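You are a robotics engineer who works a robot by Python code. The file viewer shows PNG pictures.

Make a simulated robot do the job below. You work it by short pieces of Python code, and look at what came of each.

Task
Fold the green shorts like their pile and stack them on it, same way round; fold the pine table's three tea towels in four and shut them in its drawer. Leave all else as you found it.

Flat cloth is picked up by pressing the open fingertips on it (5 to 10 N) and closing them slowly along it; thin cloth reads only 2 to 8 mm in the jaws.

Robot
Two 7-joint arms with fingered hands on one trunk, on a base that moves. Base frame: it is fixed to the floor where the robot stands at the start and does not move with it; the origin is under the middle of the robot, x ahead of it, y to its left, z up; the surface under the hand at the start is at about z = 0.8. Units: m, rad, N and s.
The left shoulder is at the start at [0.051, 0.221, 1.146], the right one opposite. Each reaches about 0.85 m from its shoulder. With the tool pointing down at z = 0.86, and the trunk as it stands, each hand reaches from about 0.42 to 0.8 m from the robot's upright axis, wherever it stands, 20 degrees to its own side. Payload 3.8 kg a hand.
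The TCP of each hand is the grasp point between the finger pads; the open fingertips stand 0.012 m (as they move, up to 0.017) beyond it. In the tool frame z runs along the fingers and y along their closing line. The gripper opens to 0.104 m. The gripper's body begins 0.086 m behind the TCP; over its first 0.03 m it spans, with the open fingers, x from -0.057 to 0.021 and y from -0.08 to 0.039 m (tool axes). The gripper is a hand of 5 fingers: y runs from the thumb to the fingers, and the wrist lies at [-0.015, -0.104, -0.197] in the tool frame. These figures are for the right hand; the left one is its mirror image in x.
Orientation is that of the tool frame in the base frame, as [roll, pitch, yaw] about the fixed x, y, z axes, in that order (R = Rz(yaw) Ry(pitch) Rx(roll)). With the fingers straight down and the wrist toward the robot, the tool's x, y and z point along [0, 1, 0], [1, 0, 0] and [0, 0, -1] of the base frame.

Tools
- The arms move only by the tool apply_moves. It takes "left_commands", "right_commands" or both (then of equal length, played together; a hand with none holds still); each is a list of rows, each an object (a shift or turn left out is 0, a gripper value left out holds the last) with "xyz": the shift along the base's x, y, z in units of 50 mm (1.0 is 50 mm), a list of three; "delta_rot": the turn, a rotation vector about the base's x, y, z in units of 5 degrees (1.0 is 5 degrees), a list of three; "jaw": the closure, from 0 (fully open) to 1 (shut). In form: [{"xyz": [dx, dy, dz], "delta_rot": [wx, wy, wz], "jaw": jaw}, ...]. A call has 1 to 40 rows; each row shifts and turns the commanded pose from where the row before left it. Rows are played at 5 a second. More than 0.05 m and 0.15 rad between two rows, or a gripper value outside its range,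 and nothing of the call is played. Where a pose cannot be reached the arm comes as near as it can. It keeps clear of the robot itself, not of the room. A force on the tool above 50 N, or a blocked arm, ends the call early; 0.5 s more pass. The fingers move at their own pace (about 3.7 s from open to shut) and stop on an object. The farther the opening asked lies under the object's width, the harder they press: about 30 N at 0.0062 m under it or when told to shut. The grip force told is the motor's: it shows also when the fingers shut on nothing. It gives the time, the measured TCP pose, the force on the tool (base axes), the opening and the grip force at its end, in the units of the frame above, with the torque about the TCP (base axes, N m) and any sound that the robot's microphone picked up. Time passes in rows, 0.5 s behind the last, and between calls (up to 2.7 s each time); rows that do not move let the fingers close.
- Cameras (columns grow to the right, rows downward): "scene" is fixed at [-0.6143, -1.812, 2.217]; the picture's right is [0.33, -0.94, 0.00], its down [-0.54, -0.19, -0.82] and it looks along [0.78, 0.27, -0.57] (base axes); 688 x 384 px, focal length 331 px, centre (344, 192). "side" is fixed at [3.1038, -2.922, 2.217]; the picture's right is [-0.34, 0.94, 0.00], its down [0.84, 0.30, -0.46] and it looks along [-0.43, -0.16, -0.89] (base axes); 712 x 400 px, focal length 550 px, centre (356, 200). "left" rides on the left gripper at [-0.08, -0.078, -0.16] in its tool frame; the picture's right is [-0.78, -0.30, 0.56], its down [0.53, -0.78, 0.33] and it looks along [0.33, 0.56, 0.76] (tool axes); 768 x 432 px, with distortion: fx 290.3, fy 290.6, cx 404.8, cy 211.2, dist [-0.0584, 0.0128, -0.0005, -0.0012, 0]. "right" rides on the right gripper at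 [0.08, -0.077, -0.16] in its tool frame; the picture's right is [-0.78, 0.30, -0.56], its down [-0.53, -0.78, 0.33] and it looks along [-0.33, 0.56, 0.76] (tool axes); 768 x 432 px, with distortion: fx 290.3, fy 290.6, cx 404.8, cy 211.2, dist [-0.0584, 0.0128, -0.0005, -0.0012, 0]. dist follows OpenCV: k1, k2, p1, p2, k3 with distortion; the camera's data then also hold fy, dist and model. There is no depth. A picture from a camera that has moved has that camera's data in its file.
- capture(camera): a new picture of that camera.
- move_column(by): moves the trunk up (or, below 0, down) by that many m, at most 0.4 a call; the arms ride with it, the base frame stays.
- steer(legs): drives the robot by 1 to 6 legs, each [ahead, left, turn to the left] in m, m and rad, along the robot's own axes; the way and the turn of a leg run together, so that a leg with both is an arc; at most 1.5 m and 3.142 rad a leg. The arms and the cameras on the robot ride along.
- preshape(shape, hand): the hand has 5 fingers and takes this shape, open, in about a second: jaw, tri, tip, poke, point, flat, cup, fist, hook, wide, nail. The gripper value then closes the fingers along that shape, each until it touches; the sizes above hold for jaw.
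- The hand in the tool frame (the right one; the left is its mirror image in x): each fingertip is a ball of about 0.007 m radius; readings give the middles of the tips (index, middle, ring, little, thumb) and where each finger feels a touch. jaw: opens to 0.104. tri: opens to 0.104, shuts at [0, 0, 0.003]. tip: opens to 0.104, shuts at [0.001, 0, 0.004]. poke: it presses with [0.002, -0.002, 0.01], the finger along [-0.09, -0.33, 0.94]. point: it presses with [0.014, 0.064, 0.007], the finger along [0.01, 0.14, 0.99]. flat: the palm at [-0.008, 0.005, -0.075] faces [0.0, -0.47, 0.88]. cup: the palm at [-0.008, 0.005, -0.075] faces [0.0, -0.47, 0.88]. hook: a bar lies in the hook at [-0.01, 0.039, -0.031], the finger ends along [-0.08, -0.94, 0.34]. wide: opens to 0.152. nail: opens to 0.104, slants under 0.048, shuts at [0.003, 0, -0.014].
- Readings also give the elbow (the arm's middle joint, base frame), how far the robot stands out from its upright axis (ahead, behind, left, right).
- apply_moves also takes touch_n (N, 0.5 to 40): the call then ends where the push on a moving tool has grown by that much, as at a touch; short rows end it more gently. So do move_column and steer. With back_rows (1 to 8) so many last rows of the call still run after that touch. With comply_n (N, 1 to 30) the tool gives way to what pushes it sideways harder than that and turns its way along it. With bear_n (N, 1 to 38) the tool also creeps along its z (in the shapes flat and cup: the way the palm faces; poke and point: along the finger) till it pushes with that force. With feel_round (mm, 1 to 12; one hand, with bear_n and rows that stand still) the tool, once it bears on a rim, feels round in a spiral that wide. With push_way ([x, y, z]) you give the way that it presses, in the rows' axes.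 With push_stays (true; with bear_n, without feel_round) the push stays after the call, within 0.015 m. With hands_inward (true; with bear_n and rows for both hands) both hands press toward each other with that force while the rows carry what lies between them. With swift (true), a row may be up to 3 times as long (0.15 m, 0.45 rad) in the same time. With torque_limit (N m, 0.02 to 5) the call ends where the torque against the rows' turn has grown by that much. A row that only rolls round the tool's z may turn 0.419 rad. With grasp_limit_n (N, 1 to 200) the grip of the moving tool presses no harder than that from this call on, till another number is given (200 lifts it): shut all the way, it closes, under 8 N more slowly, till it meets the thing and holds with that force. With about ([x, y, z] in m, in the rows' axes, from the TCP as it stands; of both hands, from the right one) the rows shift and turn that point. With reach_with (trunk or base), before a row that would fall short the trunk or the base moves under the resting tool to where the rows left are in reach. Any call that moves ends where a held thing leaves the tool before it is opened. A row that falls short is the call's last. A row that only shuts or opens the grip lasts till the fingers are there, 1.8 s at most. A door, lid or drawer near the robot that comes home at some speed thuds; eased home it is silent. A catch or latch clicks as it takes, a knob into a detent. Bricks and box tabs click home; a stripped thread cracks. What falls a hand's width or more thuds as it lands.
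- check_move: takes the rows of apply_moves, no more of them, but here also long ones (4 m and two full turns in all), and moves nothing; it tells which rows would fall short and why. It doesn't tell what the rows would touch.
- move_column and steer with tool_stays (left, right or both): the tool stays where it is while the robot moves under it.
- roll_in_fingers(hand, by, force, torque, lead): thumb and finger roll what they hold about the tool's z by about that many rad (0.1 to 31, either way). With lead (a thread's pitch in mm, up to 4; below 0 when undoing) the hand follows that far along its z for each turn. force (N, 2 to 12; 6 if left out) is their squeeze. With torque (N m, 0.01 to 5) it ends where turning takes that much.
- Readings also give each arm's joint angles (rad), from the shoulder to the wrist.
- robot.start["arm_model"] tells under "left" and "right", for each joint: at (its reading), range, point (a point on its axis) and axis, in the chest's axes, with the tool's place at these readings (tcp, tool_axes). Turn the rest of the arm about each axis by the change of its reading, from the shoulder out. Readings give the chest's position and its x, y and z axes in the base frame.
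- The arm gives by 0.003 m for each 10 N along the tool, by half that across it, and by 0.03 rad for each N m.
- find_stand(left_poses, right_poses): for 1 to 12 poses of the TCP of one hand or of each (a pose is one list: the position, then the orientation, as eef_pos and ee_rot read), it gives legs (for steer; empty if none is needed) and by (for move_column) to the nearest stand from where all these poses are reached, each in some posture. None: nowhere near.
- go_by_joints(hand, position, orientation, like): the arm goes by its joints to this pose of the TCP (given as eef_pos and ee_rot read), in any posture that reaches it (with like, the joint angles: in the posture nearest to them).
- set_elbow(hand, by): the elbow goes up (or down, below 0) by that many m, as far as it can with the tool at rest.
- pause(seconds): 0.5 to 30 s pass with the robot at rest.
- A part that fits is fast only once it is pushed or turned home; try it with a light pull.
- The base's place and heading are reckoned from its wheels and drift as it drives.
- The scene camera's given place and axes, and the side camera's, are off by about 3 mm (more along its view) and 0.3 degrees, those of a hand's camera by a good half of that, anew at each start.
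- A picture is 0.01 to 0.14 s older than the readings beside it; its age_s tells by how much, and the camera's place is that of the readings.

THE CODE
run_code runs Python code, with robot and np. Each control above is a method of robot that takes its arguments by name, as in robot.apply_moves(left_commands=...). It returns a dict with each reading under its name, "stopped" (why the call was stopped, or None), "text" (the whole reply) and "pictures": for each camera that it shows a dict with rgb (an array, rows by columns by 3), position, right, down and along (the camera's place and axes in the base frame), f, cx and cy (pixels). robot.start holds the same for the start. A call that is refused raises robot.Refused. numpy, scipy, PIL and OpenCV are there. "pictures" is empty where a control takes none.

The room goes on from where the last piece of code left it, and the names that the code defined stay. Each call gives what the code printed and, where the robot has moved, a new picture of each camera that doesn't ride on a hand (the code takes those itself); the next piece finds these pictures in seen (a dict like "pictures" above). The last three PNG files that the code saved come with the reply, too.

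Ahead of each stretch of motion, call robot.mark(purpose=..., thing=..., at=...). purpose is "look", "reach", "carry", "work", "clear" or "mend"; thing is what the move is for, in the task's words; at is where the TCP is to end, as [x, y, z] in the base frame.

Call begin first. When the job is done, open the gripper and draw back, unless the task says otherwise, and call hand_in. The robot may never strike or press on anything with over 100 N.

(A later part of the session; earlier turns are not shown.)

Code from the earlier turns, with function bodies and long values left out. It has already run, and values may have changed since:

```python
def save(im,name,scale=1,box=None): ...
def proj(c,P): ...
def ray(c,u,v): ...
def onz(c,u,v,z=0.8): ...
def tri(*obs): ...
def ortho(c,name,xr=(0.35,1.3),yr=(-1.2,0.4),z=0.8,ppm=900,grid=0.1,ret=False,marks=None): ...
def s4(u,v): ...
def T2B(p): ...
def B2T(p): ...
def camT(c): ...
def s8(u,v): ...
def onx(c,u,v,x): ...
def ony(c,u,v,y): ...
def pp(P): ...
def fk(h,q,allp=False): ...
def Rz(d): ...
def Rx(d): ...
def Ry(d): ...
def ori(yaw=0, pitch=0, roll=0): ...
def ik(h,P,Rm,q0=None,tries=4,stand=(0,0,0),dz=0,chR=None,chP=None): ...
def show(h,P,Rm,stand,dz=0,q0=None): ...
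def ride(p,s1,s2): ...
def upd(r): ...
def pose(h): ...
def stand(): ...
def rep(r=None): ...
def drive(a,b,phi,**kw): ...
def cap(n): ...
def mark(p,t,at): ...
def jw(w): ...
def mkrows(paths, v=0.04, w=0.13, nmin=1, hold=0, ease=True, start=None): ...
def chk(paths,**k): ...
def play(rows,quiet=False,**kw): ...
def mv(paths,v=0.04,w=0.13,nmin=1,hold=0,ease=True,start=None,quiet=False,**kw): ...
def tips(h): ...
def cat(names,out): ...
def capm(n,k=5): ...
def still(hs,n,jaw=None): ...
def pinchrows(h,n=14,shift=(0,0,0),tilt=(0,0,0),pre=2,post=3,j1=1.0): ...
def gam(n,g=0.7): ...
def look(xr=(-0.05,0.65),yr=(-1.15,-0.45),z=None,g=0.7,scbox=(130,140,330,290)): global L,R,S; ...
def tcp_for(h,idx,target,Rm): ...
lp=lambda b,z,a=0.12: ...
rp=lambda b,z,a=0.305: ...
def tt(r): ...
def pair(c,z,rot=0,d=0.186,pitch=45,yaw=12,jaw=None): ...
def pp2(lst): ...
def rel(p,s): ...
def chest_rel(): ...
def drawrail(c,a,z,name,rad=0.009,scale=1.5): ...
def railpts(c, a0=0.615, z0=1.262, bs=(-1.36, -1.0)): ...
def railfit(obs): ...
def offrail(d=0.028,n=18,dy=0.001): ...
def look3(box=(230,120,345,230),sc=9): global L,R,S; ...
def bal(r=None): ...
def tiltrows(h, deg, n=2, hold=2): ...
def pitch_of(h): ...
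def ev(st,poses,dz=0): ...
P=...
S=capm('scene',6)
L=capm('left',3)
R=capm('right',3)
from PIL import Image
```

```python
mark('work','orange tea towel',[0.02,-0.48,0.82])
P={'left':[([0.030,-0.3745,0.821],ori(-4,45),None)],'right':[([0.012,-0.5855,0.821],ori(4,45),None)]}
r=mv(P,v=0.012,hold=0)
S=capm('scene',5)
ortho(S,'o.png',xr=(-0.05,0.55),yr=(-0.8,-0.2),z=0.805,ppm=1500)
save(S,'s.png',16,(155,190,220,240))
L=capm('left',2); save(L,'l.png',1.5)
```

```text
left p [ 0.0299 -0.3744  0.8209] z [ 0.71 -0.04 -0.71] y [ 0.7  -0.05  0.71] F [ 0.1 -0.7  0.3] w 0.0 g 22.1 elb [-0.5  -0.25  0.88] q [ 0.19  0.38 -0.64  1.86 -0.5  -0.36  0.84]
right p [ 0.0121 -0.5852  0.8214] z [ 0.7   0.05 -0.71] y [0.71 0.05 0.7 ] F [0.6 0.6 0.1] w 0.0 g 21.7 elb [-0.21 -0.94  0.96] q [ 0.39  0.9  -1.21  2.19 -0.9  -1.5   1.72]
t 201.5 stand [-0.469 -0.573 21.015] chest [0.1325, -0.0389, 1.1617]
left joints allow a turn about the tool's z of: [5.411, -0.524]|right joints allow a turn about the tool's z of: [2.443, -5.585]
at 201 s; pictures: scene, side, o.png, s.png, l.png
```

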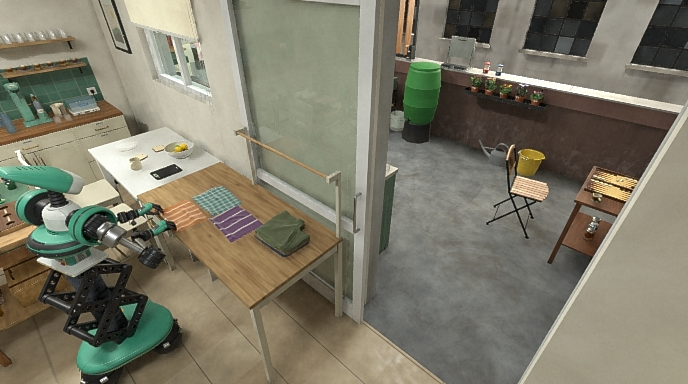

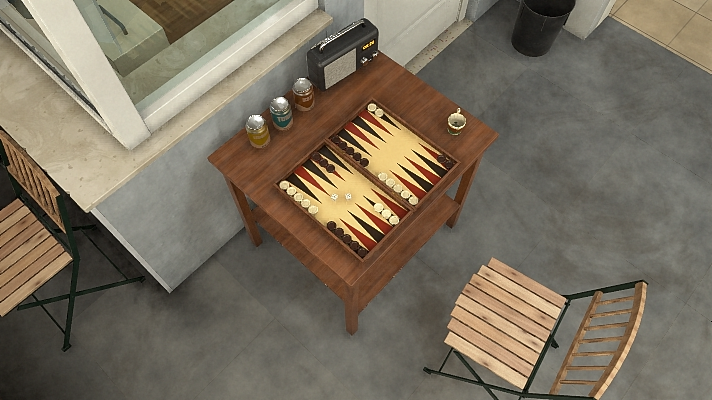

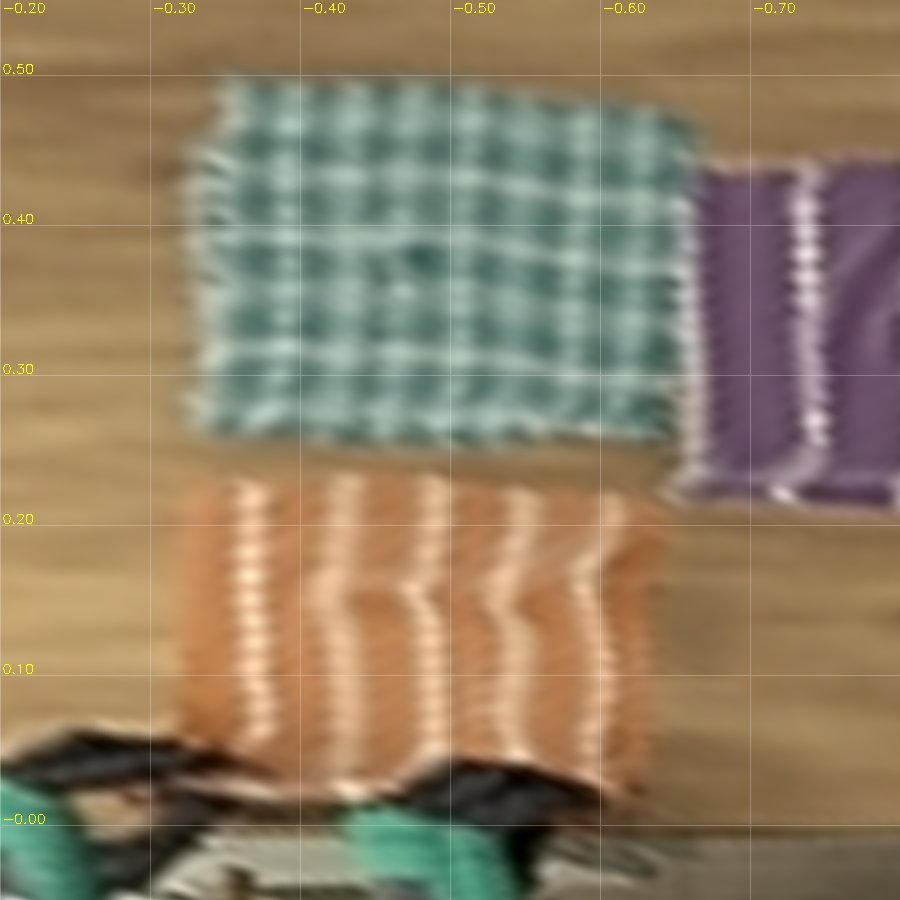

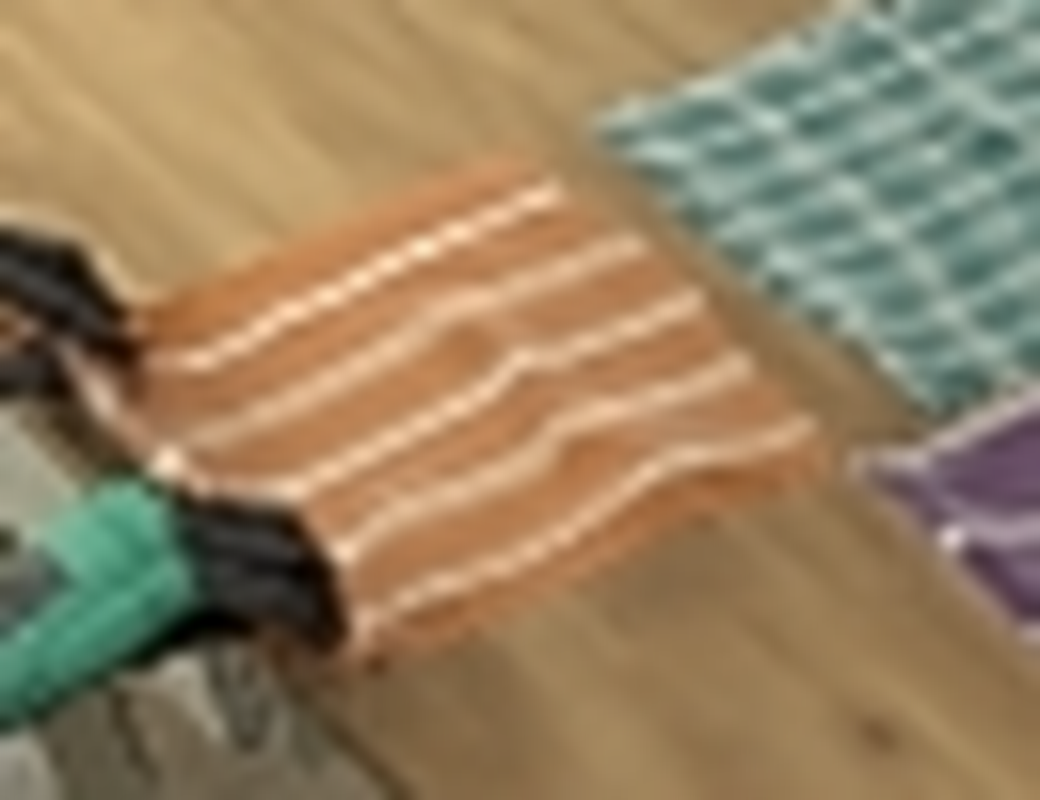

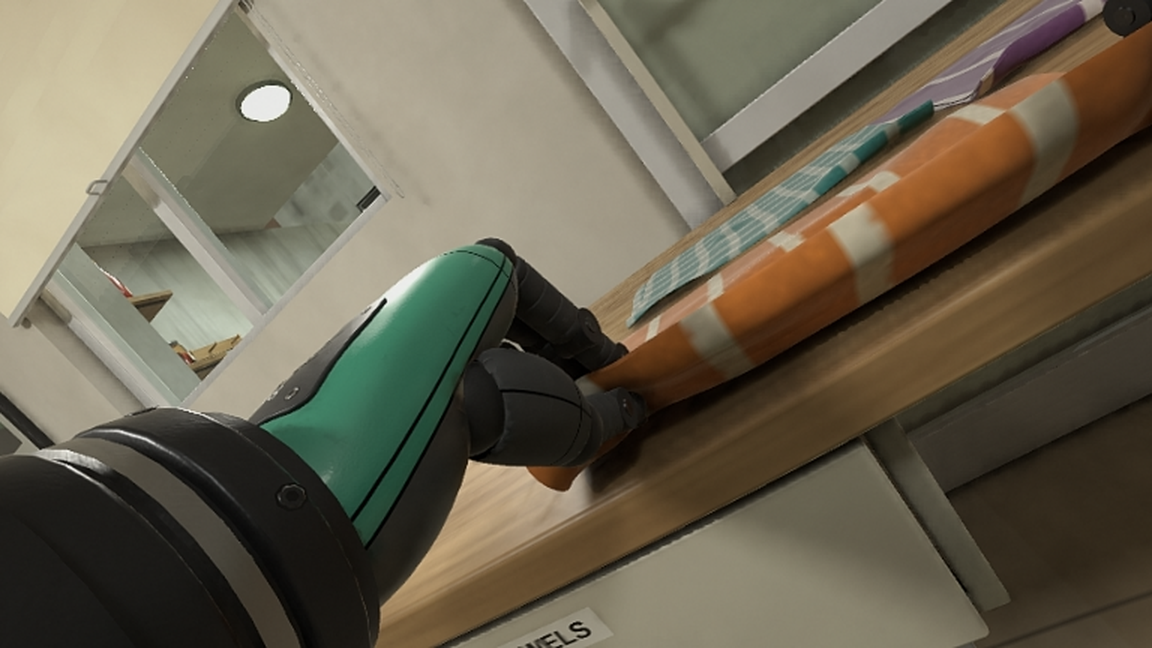

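```python
mark('mend','orange tea towel',[0.31,-0.48,1.045])
P={'left':[([0.21,-0.3745,1.03],ori(-4,42),None),([0.305,-0.3745,1.04],ori(-4,42),None)],
   'right':[([0.205,-0.5855,1.04],ori(4,42),None),([0.305,-0.5855,1.05],ori(4,42),None)]}
chk(P,v=0.03)
```

```text
15 rows; every row is in reach
left fingertips at the last pose, as now bent (base frame): [[0.915, -0.171, 1.04], [0.921, -0.154, 1.039], [0.924, -0.138, 1.039], [0.924, -0.121, 1.051], [0.909, -0.162, 1.034]]
right fingertips at the last pose, as now bent (base frame): [[0.839, -0.359, 1.053], [0.83, -0.368, 1.05], [0.82, -0.382, 1.05], [0.808, -0.394, 1.06], [0.828, -0.354, 1.048]]
at 201 s; pictures: scene, side
```

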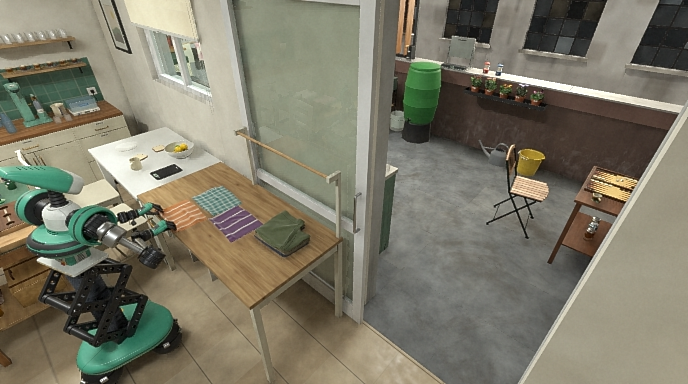

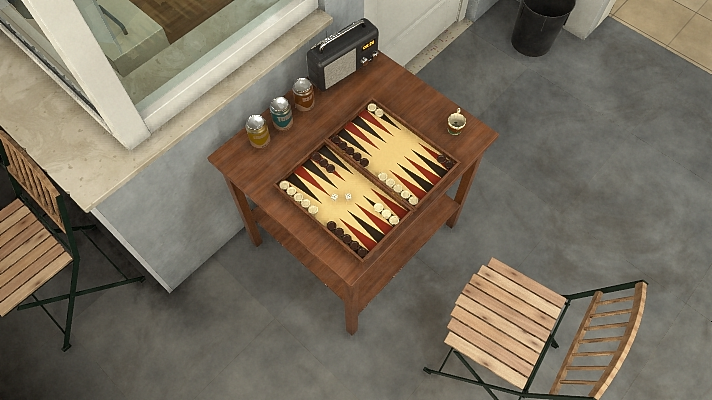

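```python
r=mv(P,v=0.03)
S=capm('scene',3); L=cap('left'); R=cap('right')
save(S,'s.png',12,(160,150,250,240)); save(L,'l.png',1.5); save(R,'r.png',1.5)
```

```text
left p [ 0.3053 -0.3737  1.0395] z [ 0.67 -0.05 -0.74] y [ 0.74 -0.05  0.67] F [ 0.2 -0.5  0. ] w 0.0 g 22.0 elb [-0.23 -0.28  1.08] q [ 1.39 -0.05 -0.94  0.73  0.39 -0.39  0.5 ]
right p [ 0.3051 -0.5854  1.0496] z [ 0.67  0.04 -0.74] y [0.74 0.06 0.67] F [ 0.1  0.6 -0.7] w 0.0 g 22.0 elb [-0.09 -0.87  1.04] q [ 1.08  0.78 -0.82  1.66 -0.02 -1.05  1.1 ]
t 205.2 stand [-0.469 -0.572 21.015] chest [0.1325, -0.0388, 1.1618]
left joints allow a turn about the tool's z of: [0.0, -0.873]|right joints allow a turn about the tool's z of: [2.443, -2.793]
at 206 s; pictures: scene, side, s.png, l.png, r.png
```

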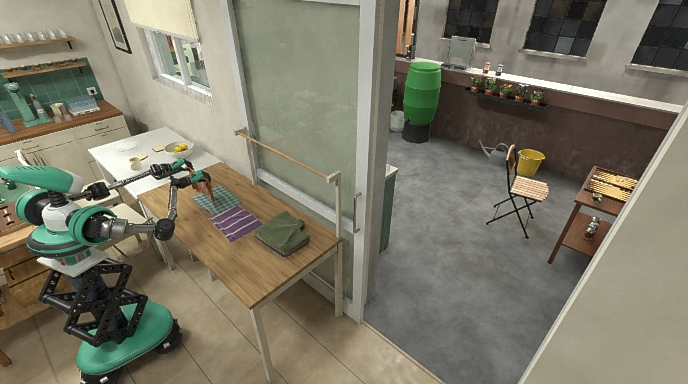

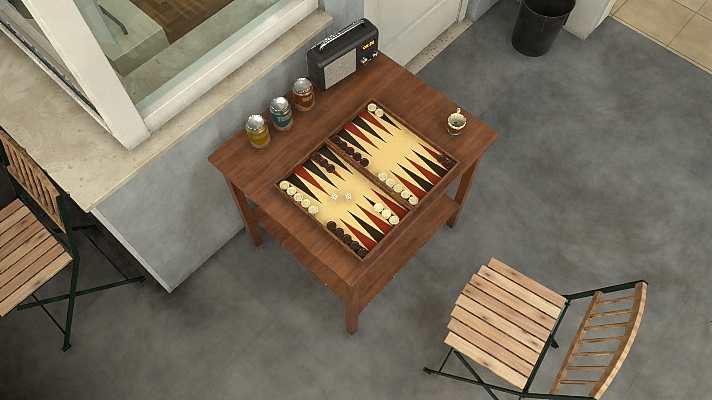

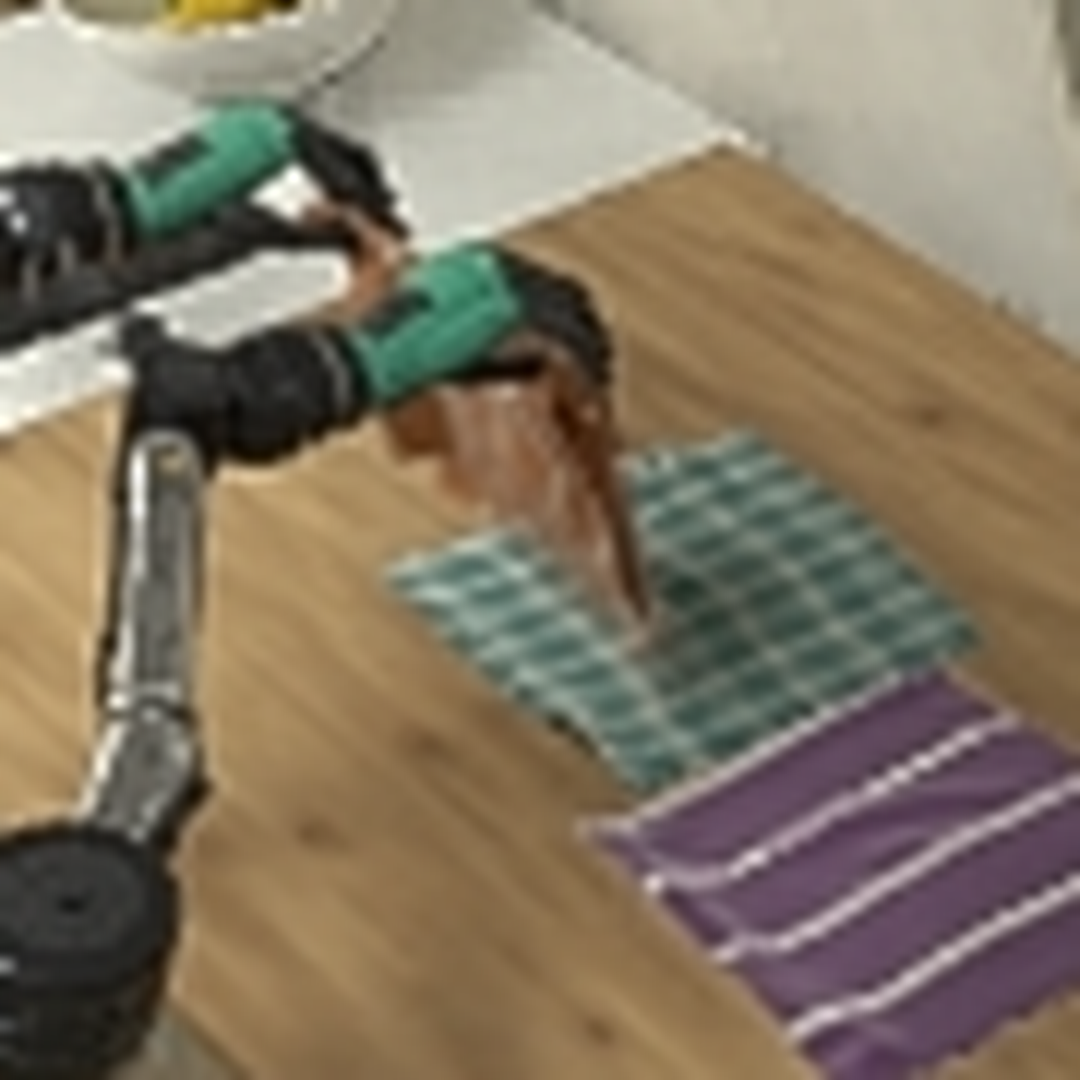

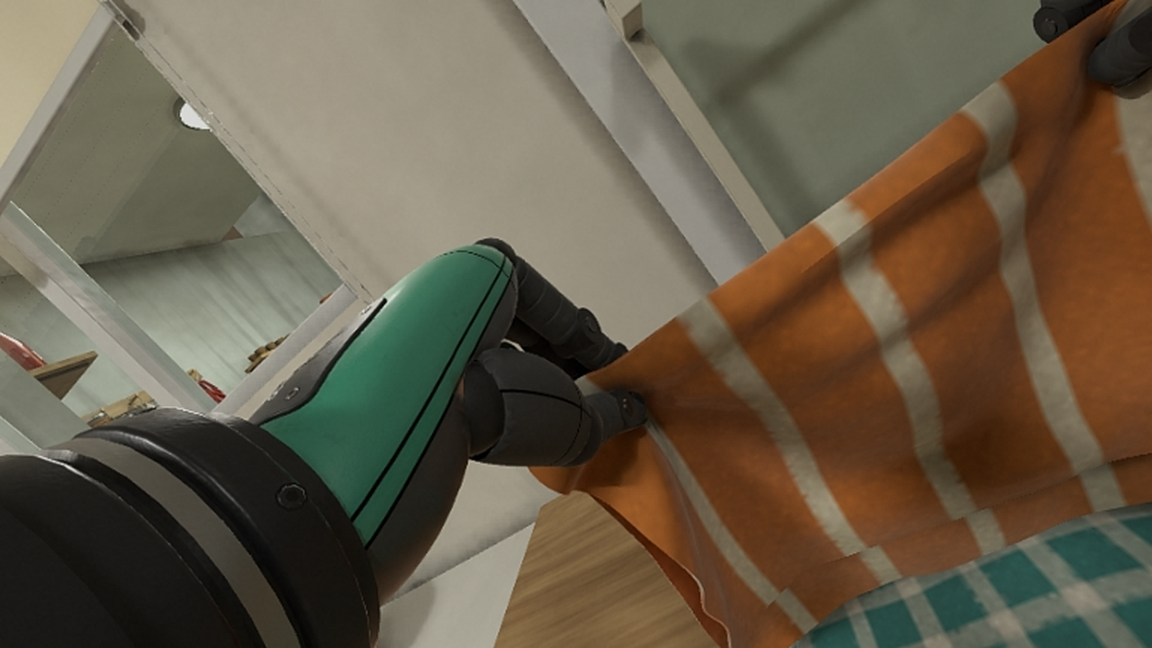

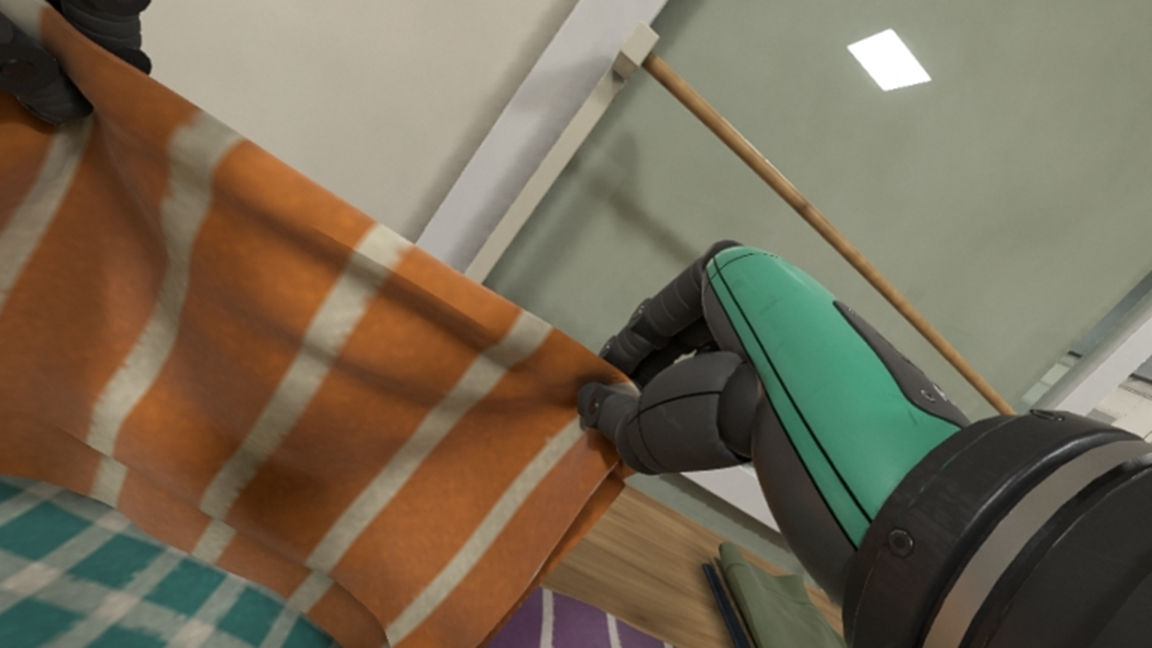

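```python
for nm,l,r_ in [('f2',(852,553),(102,452)),('f3',(962,518),(212,515)),('f4',(1090,472),(318,568)),('b2',(892,582),(104,503)),('b3',(993,549),(205,558)),('b4',(1110,508),(297,610))]:
    print(nm, tri((L,l[0]/1.5,l[1]/1.5),(R,r_[0]/1.5,r_[1]/1.5)))
```

```text
f2 (array([ 0.328 , -0.4142,  0.8758]), [0.0010304615764687656, 0.0010304615764687593])
f3 (array([ 0.3238, -0.4718,  0.8722]), [0.00019991465064196778, 0.0001999146506420315])
f4 (array([ 0.3202, -0.5309,  0.8712]), [0.0011049966680348898, 0.0011049966680348514])
b2 (array([ 0.3328, -0.4224,  0.838 ]), [0.0004000387636317368, 0.00040003876363174233])
b3 (array([ 0.3306, -0.4783,  0.8332]), [0.0005331488063382947, 0.0005331488063383868])
b4 (array([ 0.3246, -0.5351,  0.8338]), [0.0015647098059372387, 0.001564709805937215])
at 206 s; pictures: none, as the robot has not moved
```

```python
print(pose('left')[0], pose('right')[0], stand())
mark('work','orange tea towel',[0.03,-0.48,0.82])
pts=[(0.298,1.027,42),(0.252,0.990,42),(0.175,0.962,43),(0.025,0.8215,45)]
PL=[([a+ (0.010 if i==3 else 0.0),-0.3745,z-(0.0 if i==3 else 0.010)],ori(-4,p),None) for i,(a,z,p) in enumerate(pts)]
PR=[([a,-0.5855,z],ori(4,p),None) for a,z,p in pts]
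P={'left':PL,'right':PR}
r=mv(P,v=0.02,hold=1)
S=capm('scene',5)
ortho(S,'o.png',xr=(-0.05,0.55),yr=(-0.8,-0.2),z=0.805,ppm=1500)
save(S,'s.png',16,(155,190,220,240))
L=capm('left',2); save(L,'l.png',1.5)
```

```text
[ 0.3053 -0.3737  1.0395] [ 0.3051 -0.5854  1.0496] [-0.4694 -0.5725 21.0155]
left p [ 0.034  -0.3749  0.8216] z [ 0.7  -0.05 -0.71] y [ 0.71 -0.06  0.71] F [ 0.2 -0.7  0.3] w 0.0 g 21.8 elb [-0.49 -0.24  0.89] q [ 0.24  0.42 -0.69  1.85 -0.54 -0.38  0.93]
right p [ 0.0247 -0.5858  0.8217] z [ 0.7   0.05 -0.71] y [0.71 0.05 0.7 ] F [0.1 0.6 0.7] w 0.0 g 22.2 elb [-0.21 -0.94  0.96] q [ 0.36  0.89 -1.15  2.17 -0.88 -1.46  1.7 ]
t 210.3 stand [-0.469 -0.573 21.015] chest [0.1324, -0.0388, 1.1626]
left joints allow a turn about the tool's z of: [5.411, -0.524]|right joints allow a turn about the tool's z of: [2.443, -5.585]
at 210 s; pictures: scene, side, o.png, s.png, l.png
```

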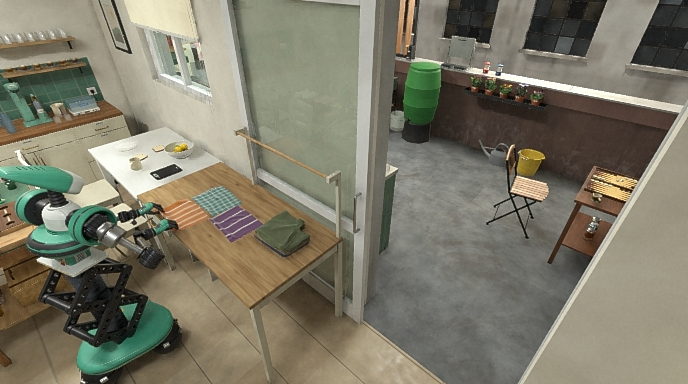

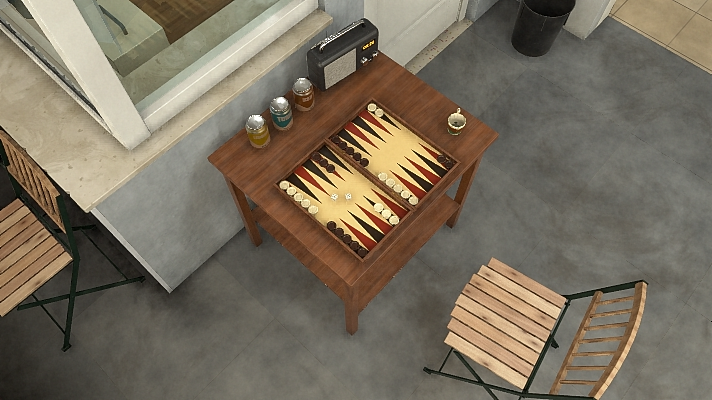

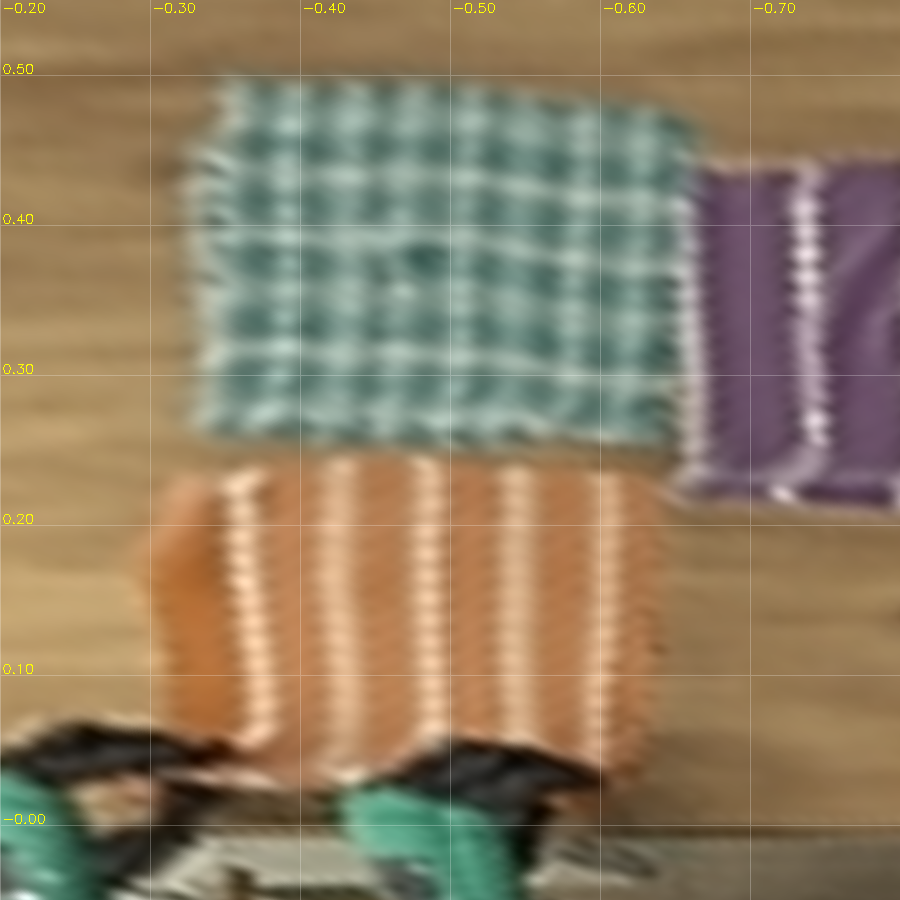

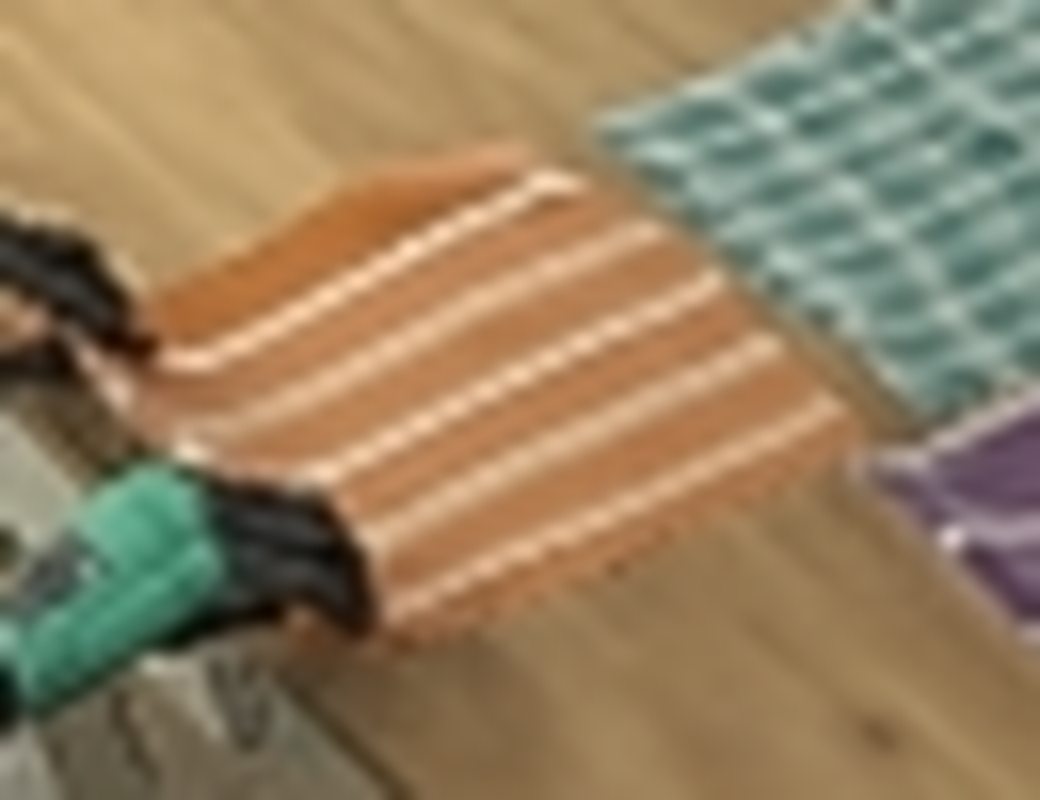

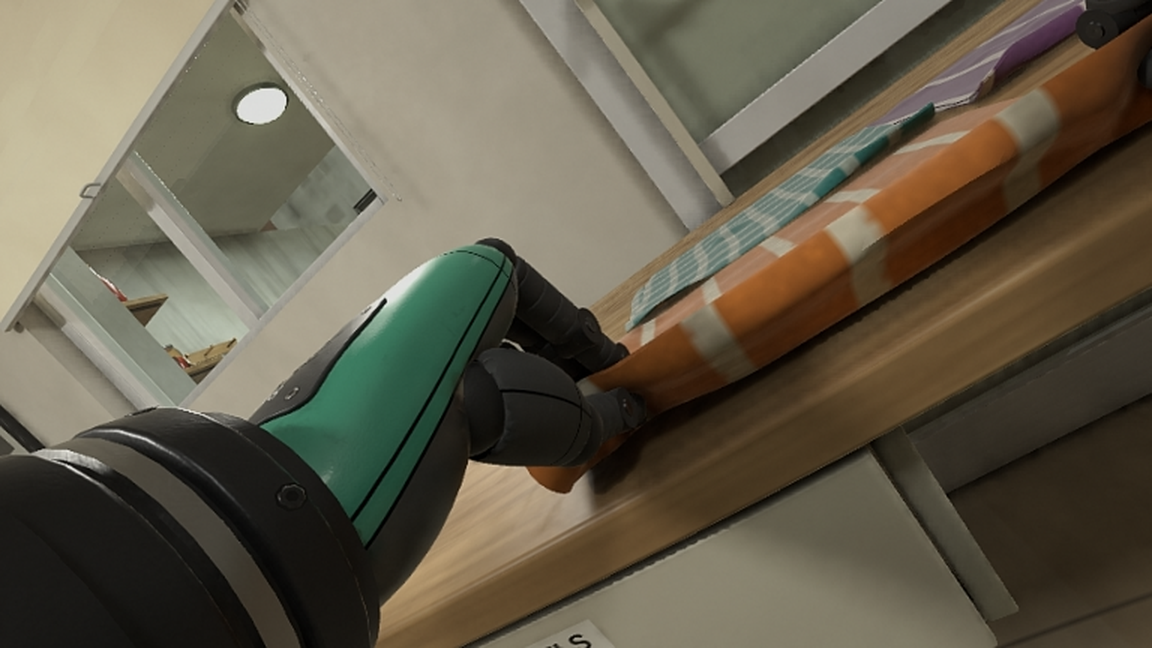

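```python
pl=pose('left')[0]; pr=pose('right')[0]
mark('clear','orange tea towel',[-0.04,-0.48,0.86])
P1={'left':[(pl+[0,0,0.007],None,jw(0.032))],'right':[(pr+[0,0,0.007],None,jw(0.032))]}
P2={'left':[(pl+[-0.035,0,0.03],None,None),([-0.075,-0.34,0.835],ori(0,52),None),([-0.10,-0.275,0.735],ori(0,60),jw(0.034))],
    'right':[(pr+[-0.03,0,0.035],None,None),([0.02,-0.58,0.92],ori(25,32),None),([0.13,-0.53,0.95],ori(70,8),jw(0.07))]}
r=mv(P1,nmin=6,quiet=True)
chk(P2,v=0.03)
```

```text
left joints allow a turn about the tool's z of: [5.411, -0.524]|right joints allow a turn about the tool's z of: [2.443, -5.585]
13 rows; right hand would fall short: row 5 (row 5: joint 4 at its end (1 is at the shoulder); short by 0.017 m and 0.105 rad; another posture of the arm reaches the last pose; with reach_with the robot looks for a place from which the rows are in reach)
left fingertips at the last pose, as now bent (base frame): [[0.59, 0.078, 0.753], [0.597, 0.094, 0.753], [0.601, 0.11, 0.756], [0.598, 0.129, 0.762], [0.57, 0.093, 0.713]]
right fingertips at the last pose, as now bent (base frame): [[0.7, -0.214, 0.949], [0.713, -0.226, 0.949], [0.725, -0.237, 0.953], [0.736, -0.248, 0.965], [0.673, -0.252, 0.943]]
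at 212 s; pictures: scene, side
```

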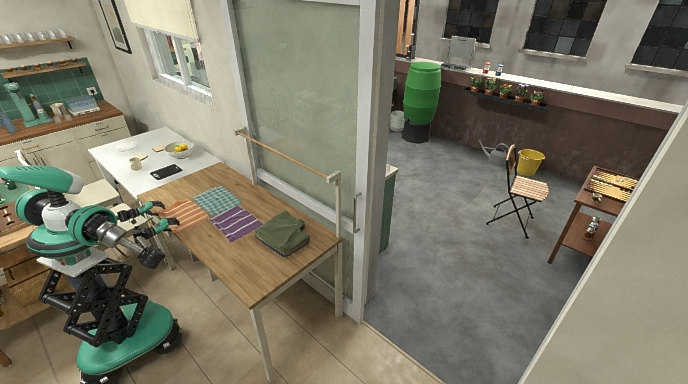

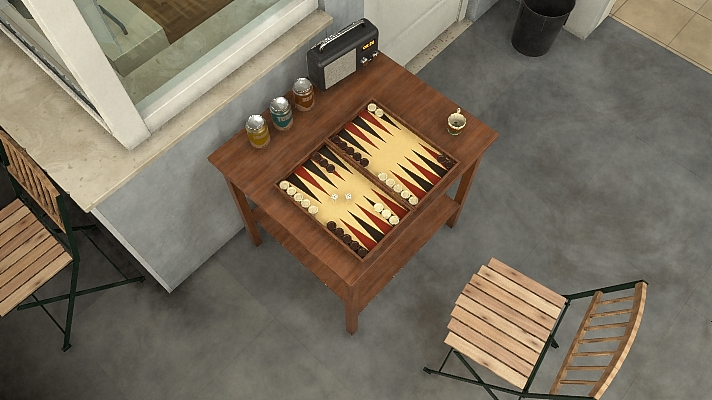

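```python
L=cap('left'); R=cap('right'); save(L,'l.png',1.5); save(R,'r.png',1.5)
pl=pose('left')[0]; pr=pose('right')[0]
P2={'left':[(pl+[-0.035,0.0,0.022],None,None),([-0.075,-0.33,0.83],ori(0,52),None),([-0.10,-0.275,0.735],ori(0,60),jw(0.034))],
    'right':[(pr+[-0.03,0.005,0.018],ori(4,42),None),([0.03,-0.53,0.90],ori(15,25),None),([0.13,-0.52,0.95],ori(70,8),jw(0.07))]}
chk(P2,v=0.03)
```

```text
14 rows; every row is in reach
left fingertips at the last pose, as now bent (base frame): [[0.59, 0.078, 0.753], [0.597, 0.094, 0.753], [0.601, 0.11, 0.755], [0.598, 0.129, 0.762], [0.57, 0.093, 0.713]]
right fingertips at the last pose, as now bent (base frame): [[0.704, -0.205, 0.949], [0.717, -0.217, 0.949], [0.729, -0.227, 0.953], [0.74, -0.239, 0.965], [0.677, -0.243, 0.943]]
at 212 s; pictures: scene, side, l.png, r.png
```

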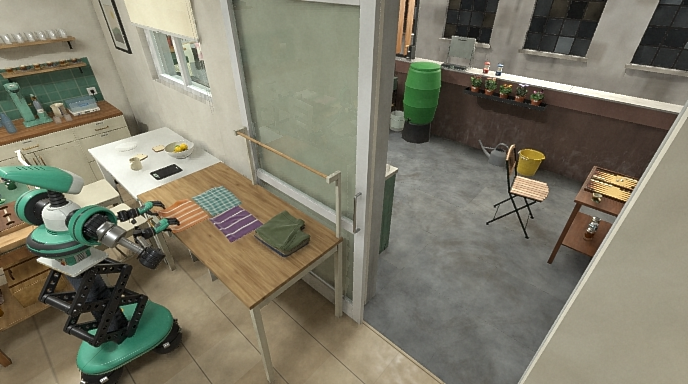

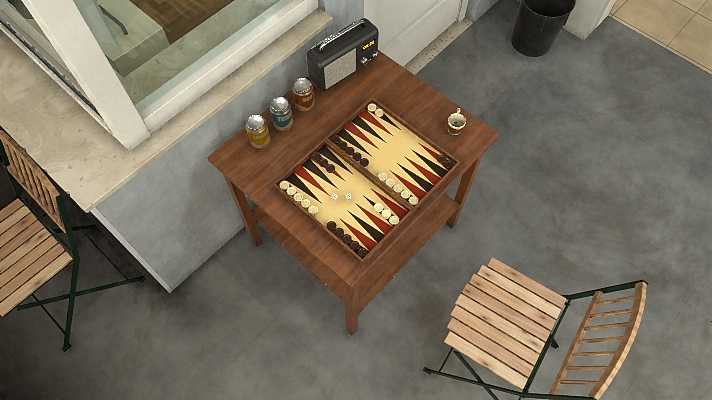

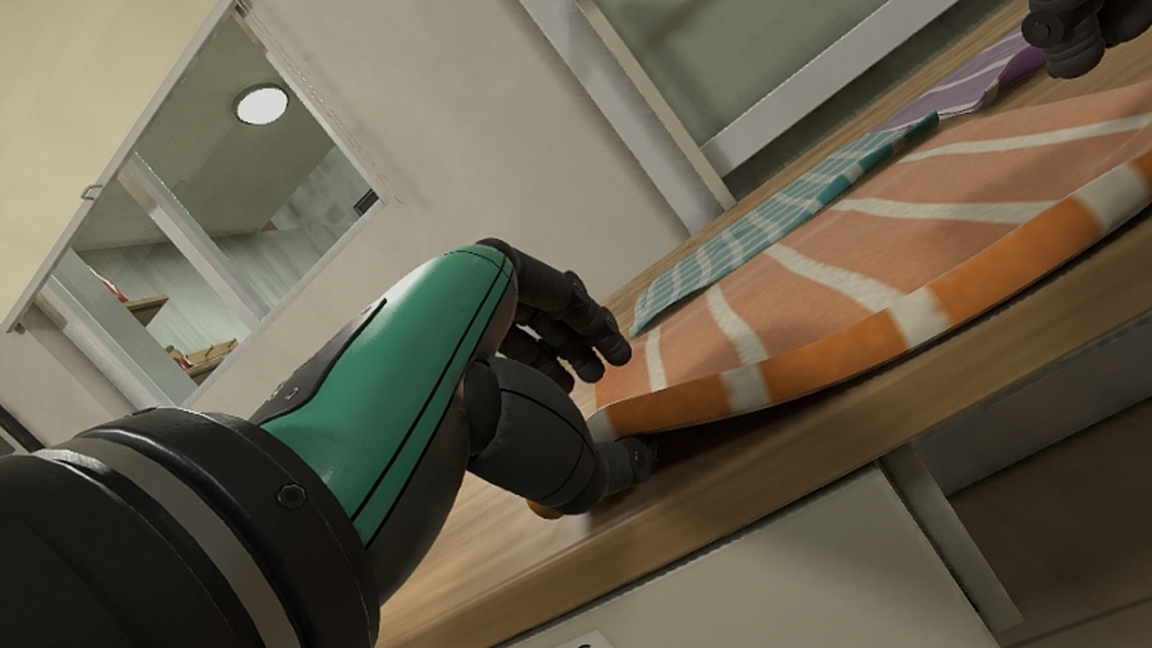

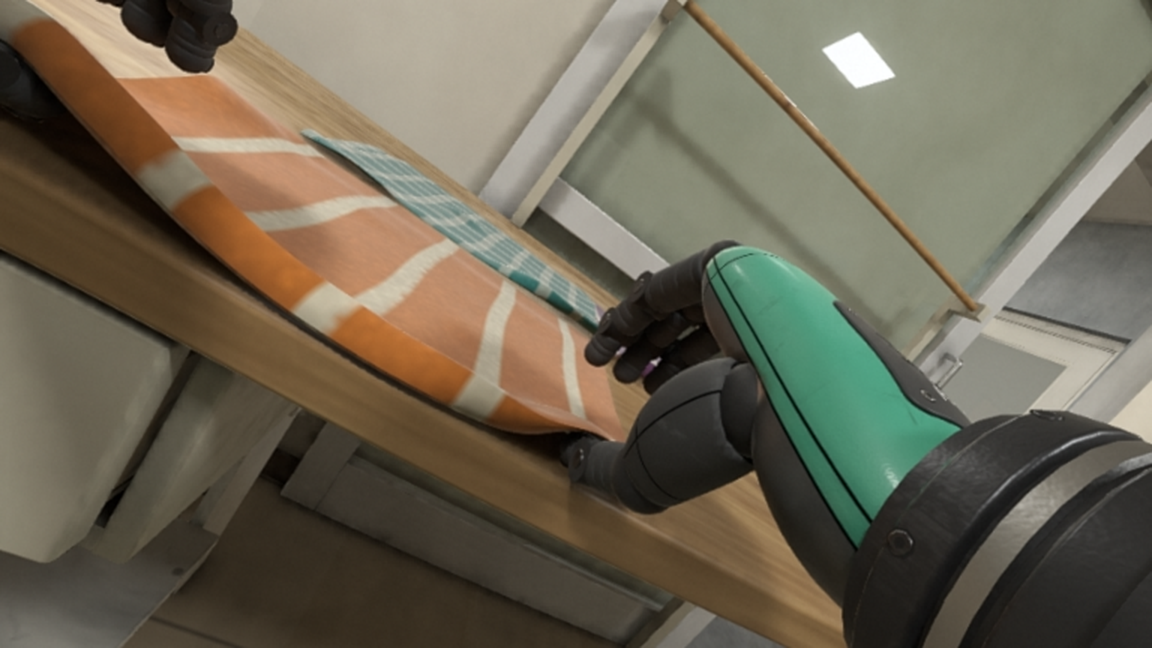

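```python
P2={'left':[(pl+[-0.05,0.0,0.004],None,None),([-0.08,-0.33,0.815],ori(0,52),None),([-0.10,-0.275,0.735],ori(0,60),jw(0.034))],
    'right':[(pr+[-0.032,0.005,0.004],ori(4,42),None),([0.0,-0.555,0.875],ori(8,30),None),([0.04,-0.53,0.91],ori(20,22),None),([0.13,-0.52,0.95],ori(70,8),jw(0.07))]}
chk(P2,v=0.025)
mark('reach','drawer handle',[-0.10,-0.275,0.735])
r=mv(P2,v=0.025)
L=capm('left',2); R=capm('right',2); save(L,'l.png',1.5); save(R,'r.png',1.5)
S=capm('scene',4); ortho(S,'o.png',xr=(-0.1,0.5),yr=(-0.8,-0.2),z=0.805,ppm=1500)
```

```text
Traceback (most recent call last):
  File "code84", line 4, in <module>
    chk(P2,v=0.025)
    ~~~^^^^^^^^^^^^
  File "code9", line 37, in chk
    rows=mkrows(paths,**k); r=robot.check_move(**rows); print(len(next(iter(rows.values()))),'rows;',r['text']); return r
  File "code9", line 18, in mkrows
    seg=np.maximum(seg,np.maximum(np.linalg.norm(np.diff(P,axis=0),axis=1)/vv,(Rs[1:]*Rs[:-1].inv()).magnitude()/w))
                                  ~~~~~~~~~~~~~~~~~~~~~~~~~~~~~~~~~~~~~~~~^~~
ValueError: operands could not be broadcast together with shapes (4,) (3,)
at 212 s; pictures: none, as the robot has not moved
```

```python
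P2={'left':[(pl+[-0.05,0.0,0.004],None,None),([-0.075,-0.345,0.825],ori(-2,50),None),([-0.088,-0.32,0.795],ori(0,54),None),([-0.10,-0.275,0.735],ori(0,60),jw(0.034))],
    'right':[(pr+[-0.032,0.005,0.004],ori(4,42),None),([0.0,-0.555,0.875],ori(8,30),None),([0.04,-0.53,0.91],ori(20,22),None),([0.13,-0.52,0.95],ori(70,8),jw(0.07))]}
c=chk(P2,v=0.025)
if 'every row is in reach' in c['text']:
    mark('reach','drawer handle',[-0.10,-0.275,0.735])
    r=mv(P2,v=0.025)
    L=capm('left',2); R=capm('right',2); save(L,'l.png',1.5); save(R,'r.png',1.5)
    S=capm('scene',4); ortho(S,'o.png',xr=(-0.1,0.5),yr=(-0.8,-0.2),z=0.805,ppm=1500)
```

```text
15 rows; every row is in reach
left fingertips at the last pose, as now bent (base frame): [[0.59, 0.078, 0.753], [0.597, 0.094, 0.753], [0.601, 0.11, 0.755], [0.598, 0.129, 0.762], [0.57, 0.093, 0.713]]
right fingertips at the last pose, as now bent (base frame): [[0.704, -0.205, 0.949], [0.717, -0.217, 0.949], [0.729, -0.227, 0.953], [0.74, -0.239, 0.965], [0.677, -0.243, 0.943]]
left p [-0.0999 -0.2744  0.7346] z [ 0.86 -0.01 -0.5 ] y [0.5  0.01 0.86] F [ 0.2 -0.4  0.1] w 0.034 g 0.2 elb [-0.6  -0.36  0.88] q [-0.32  0.09 -0.02  1.68 -0.58  0.57  0.63]
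right p [ 0.1296 -0.5193  0.9494] z [ 0.04  0.13 -0.99] y [0.34 0.93 0.14] F [ 0.5  0.2 -0.1] w 0.0697 g 0.0 elb [-0.1  -0.9   1.06] q [ 1.09  0.9  -0.84  1.69  1.42 -1.06 -0.27]
t 215.9 stand [-0.469 -0.572 21.015] chest [0.1326, -0.0387, 1.1621]
left joints allow a turn about the tool's z of: [3.491, -0.349]|right joints allow a turn about the tool's z of: [3.316, -2.443]
at 216 s; pictures: scene, side, l.png, r.png, o.png
```

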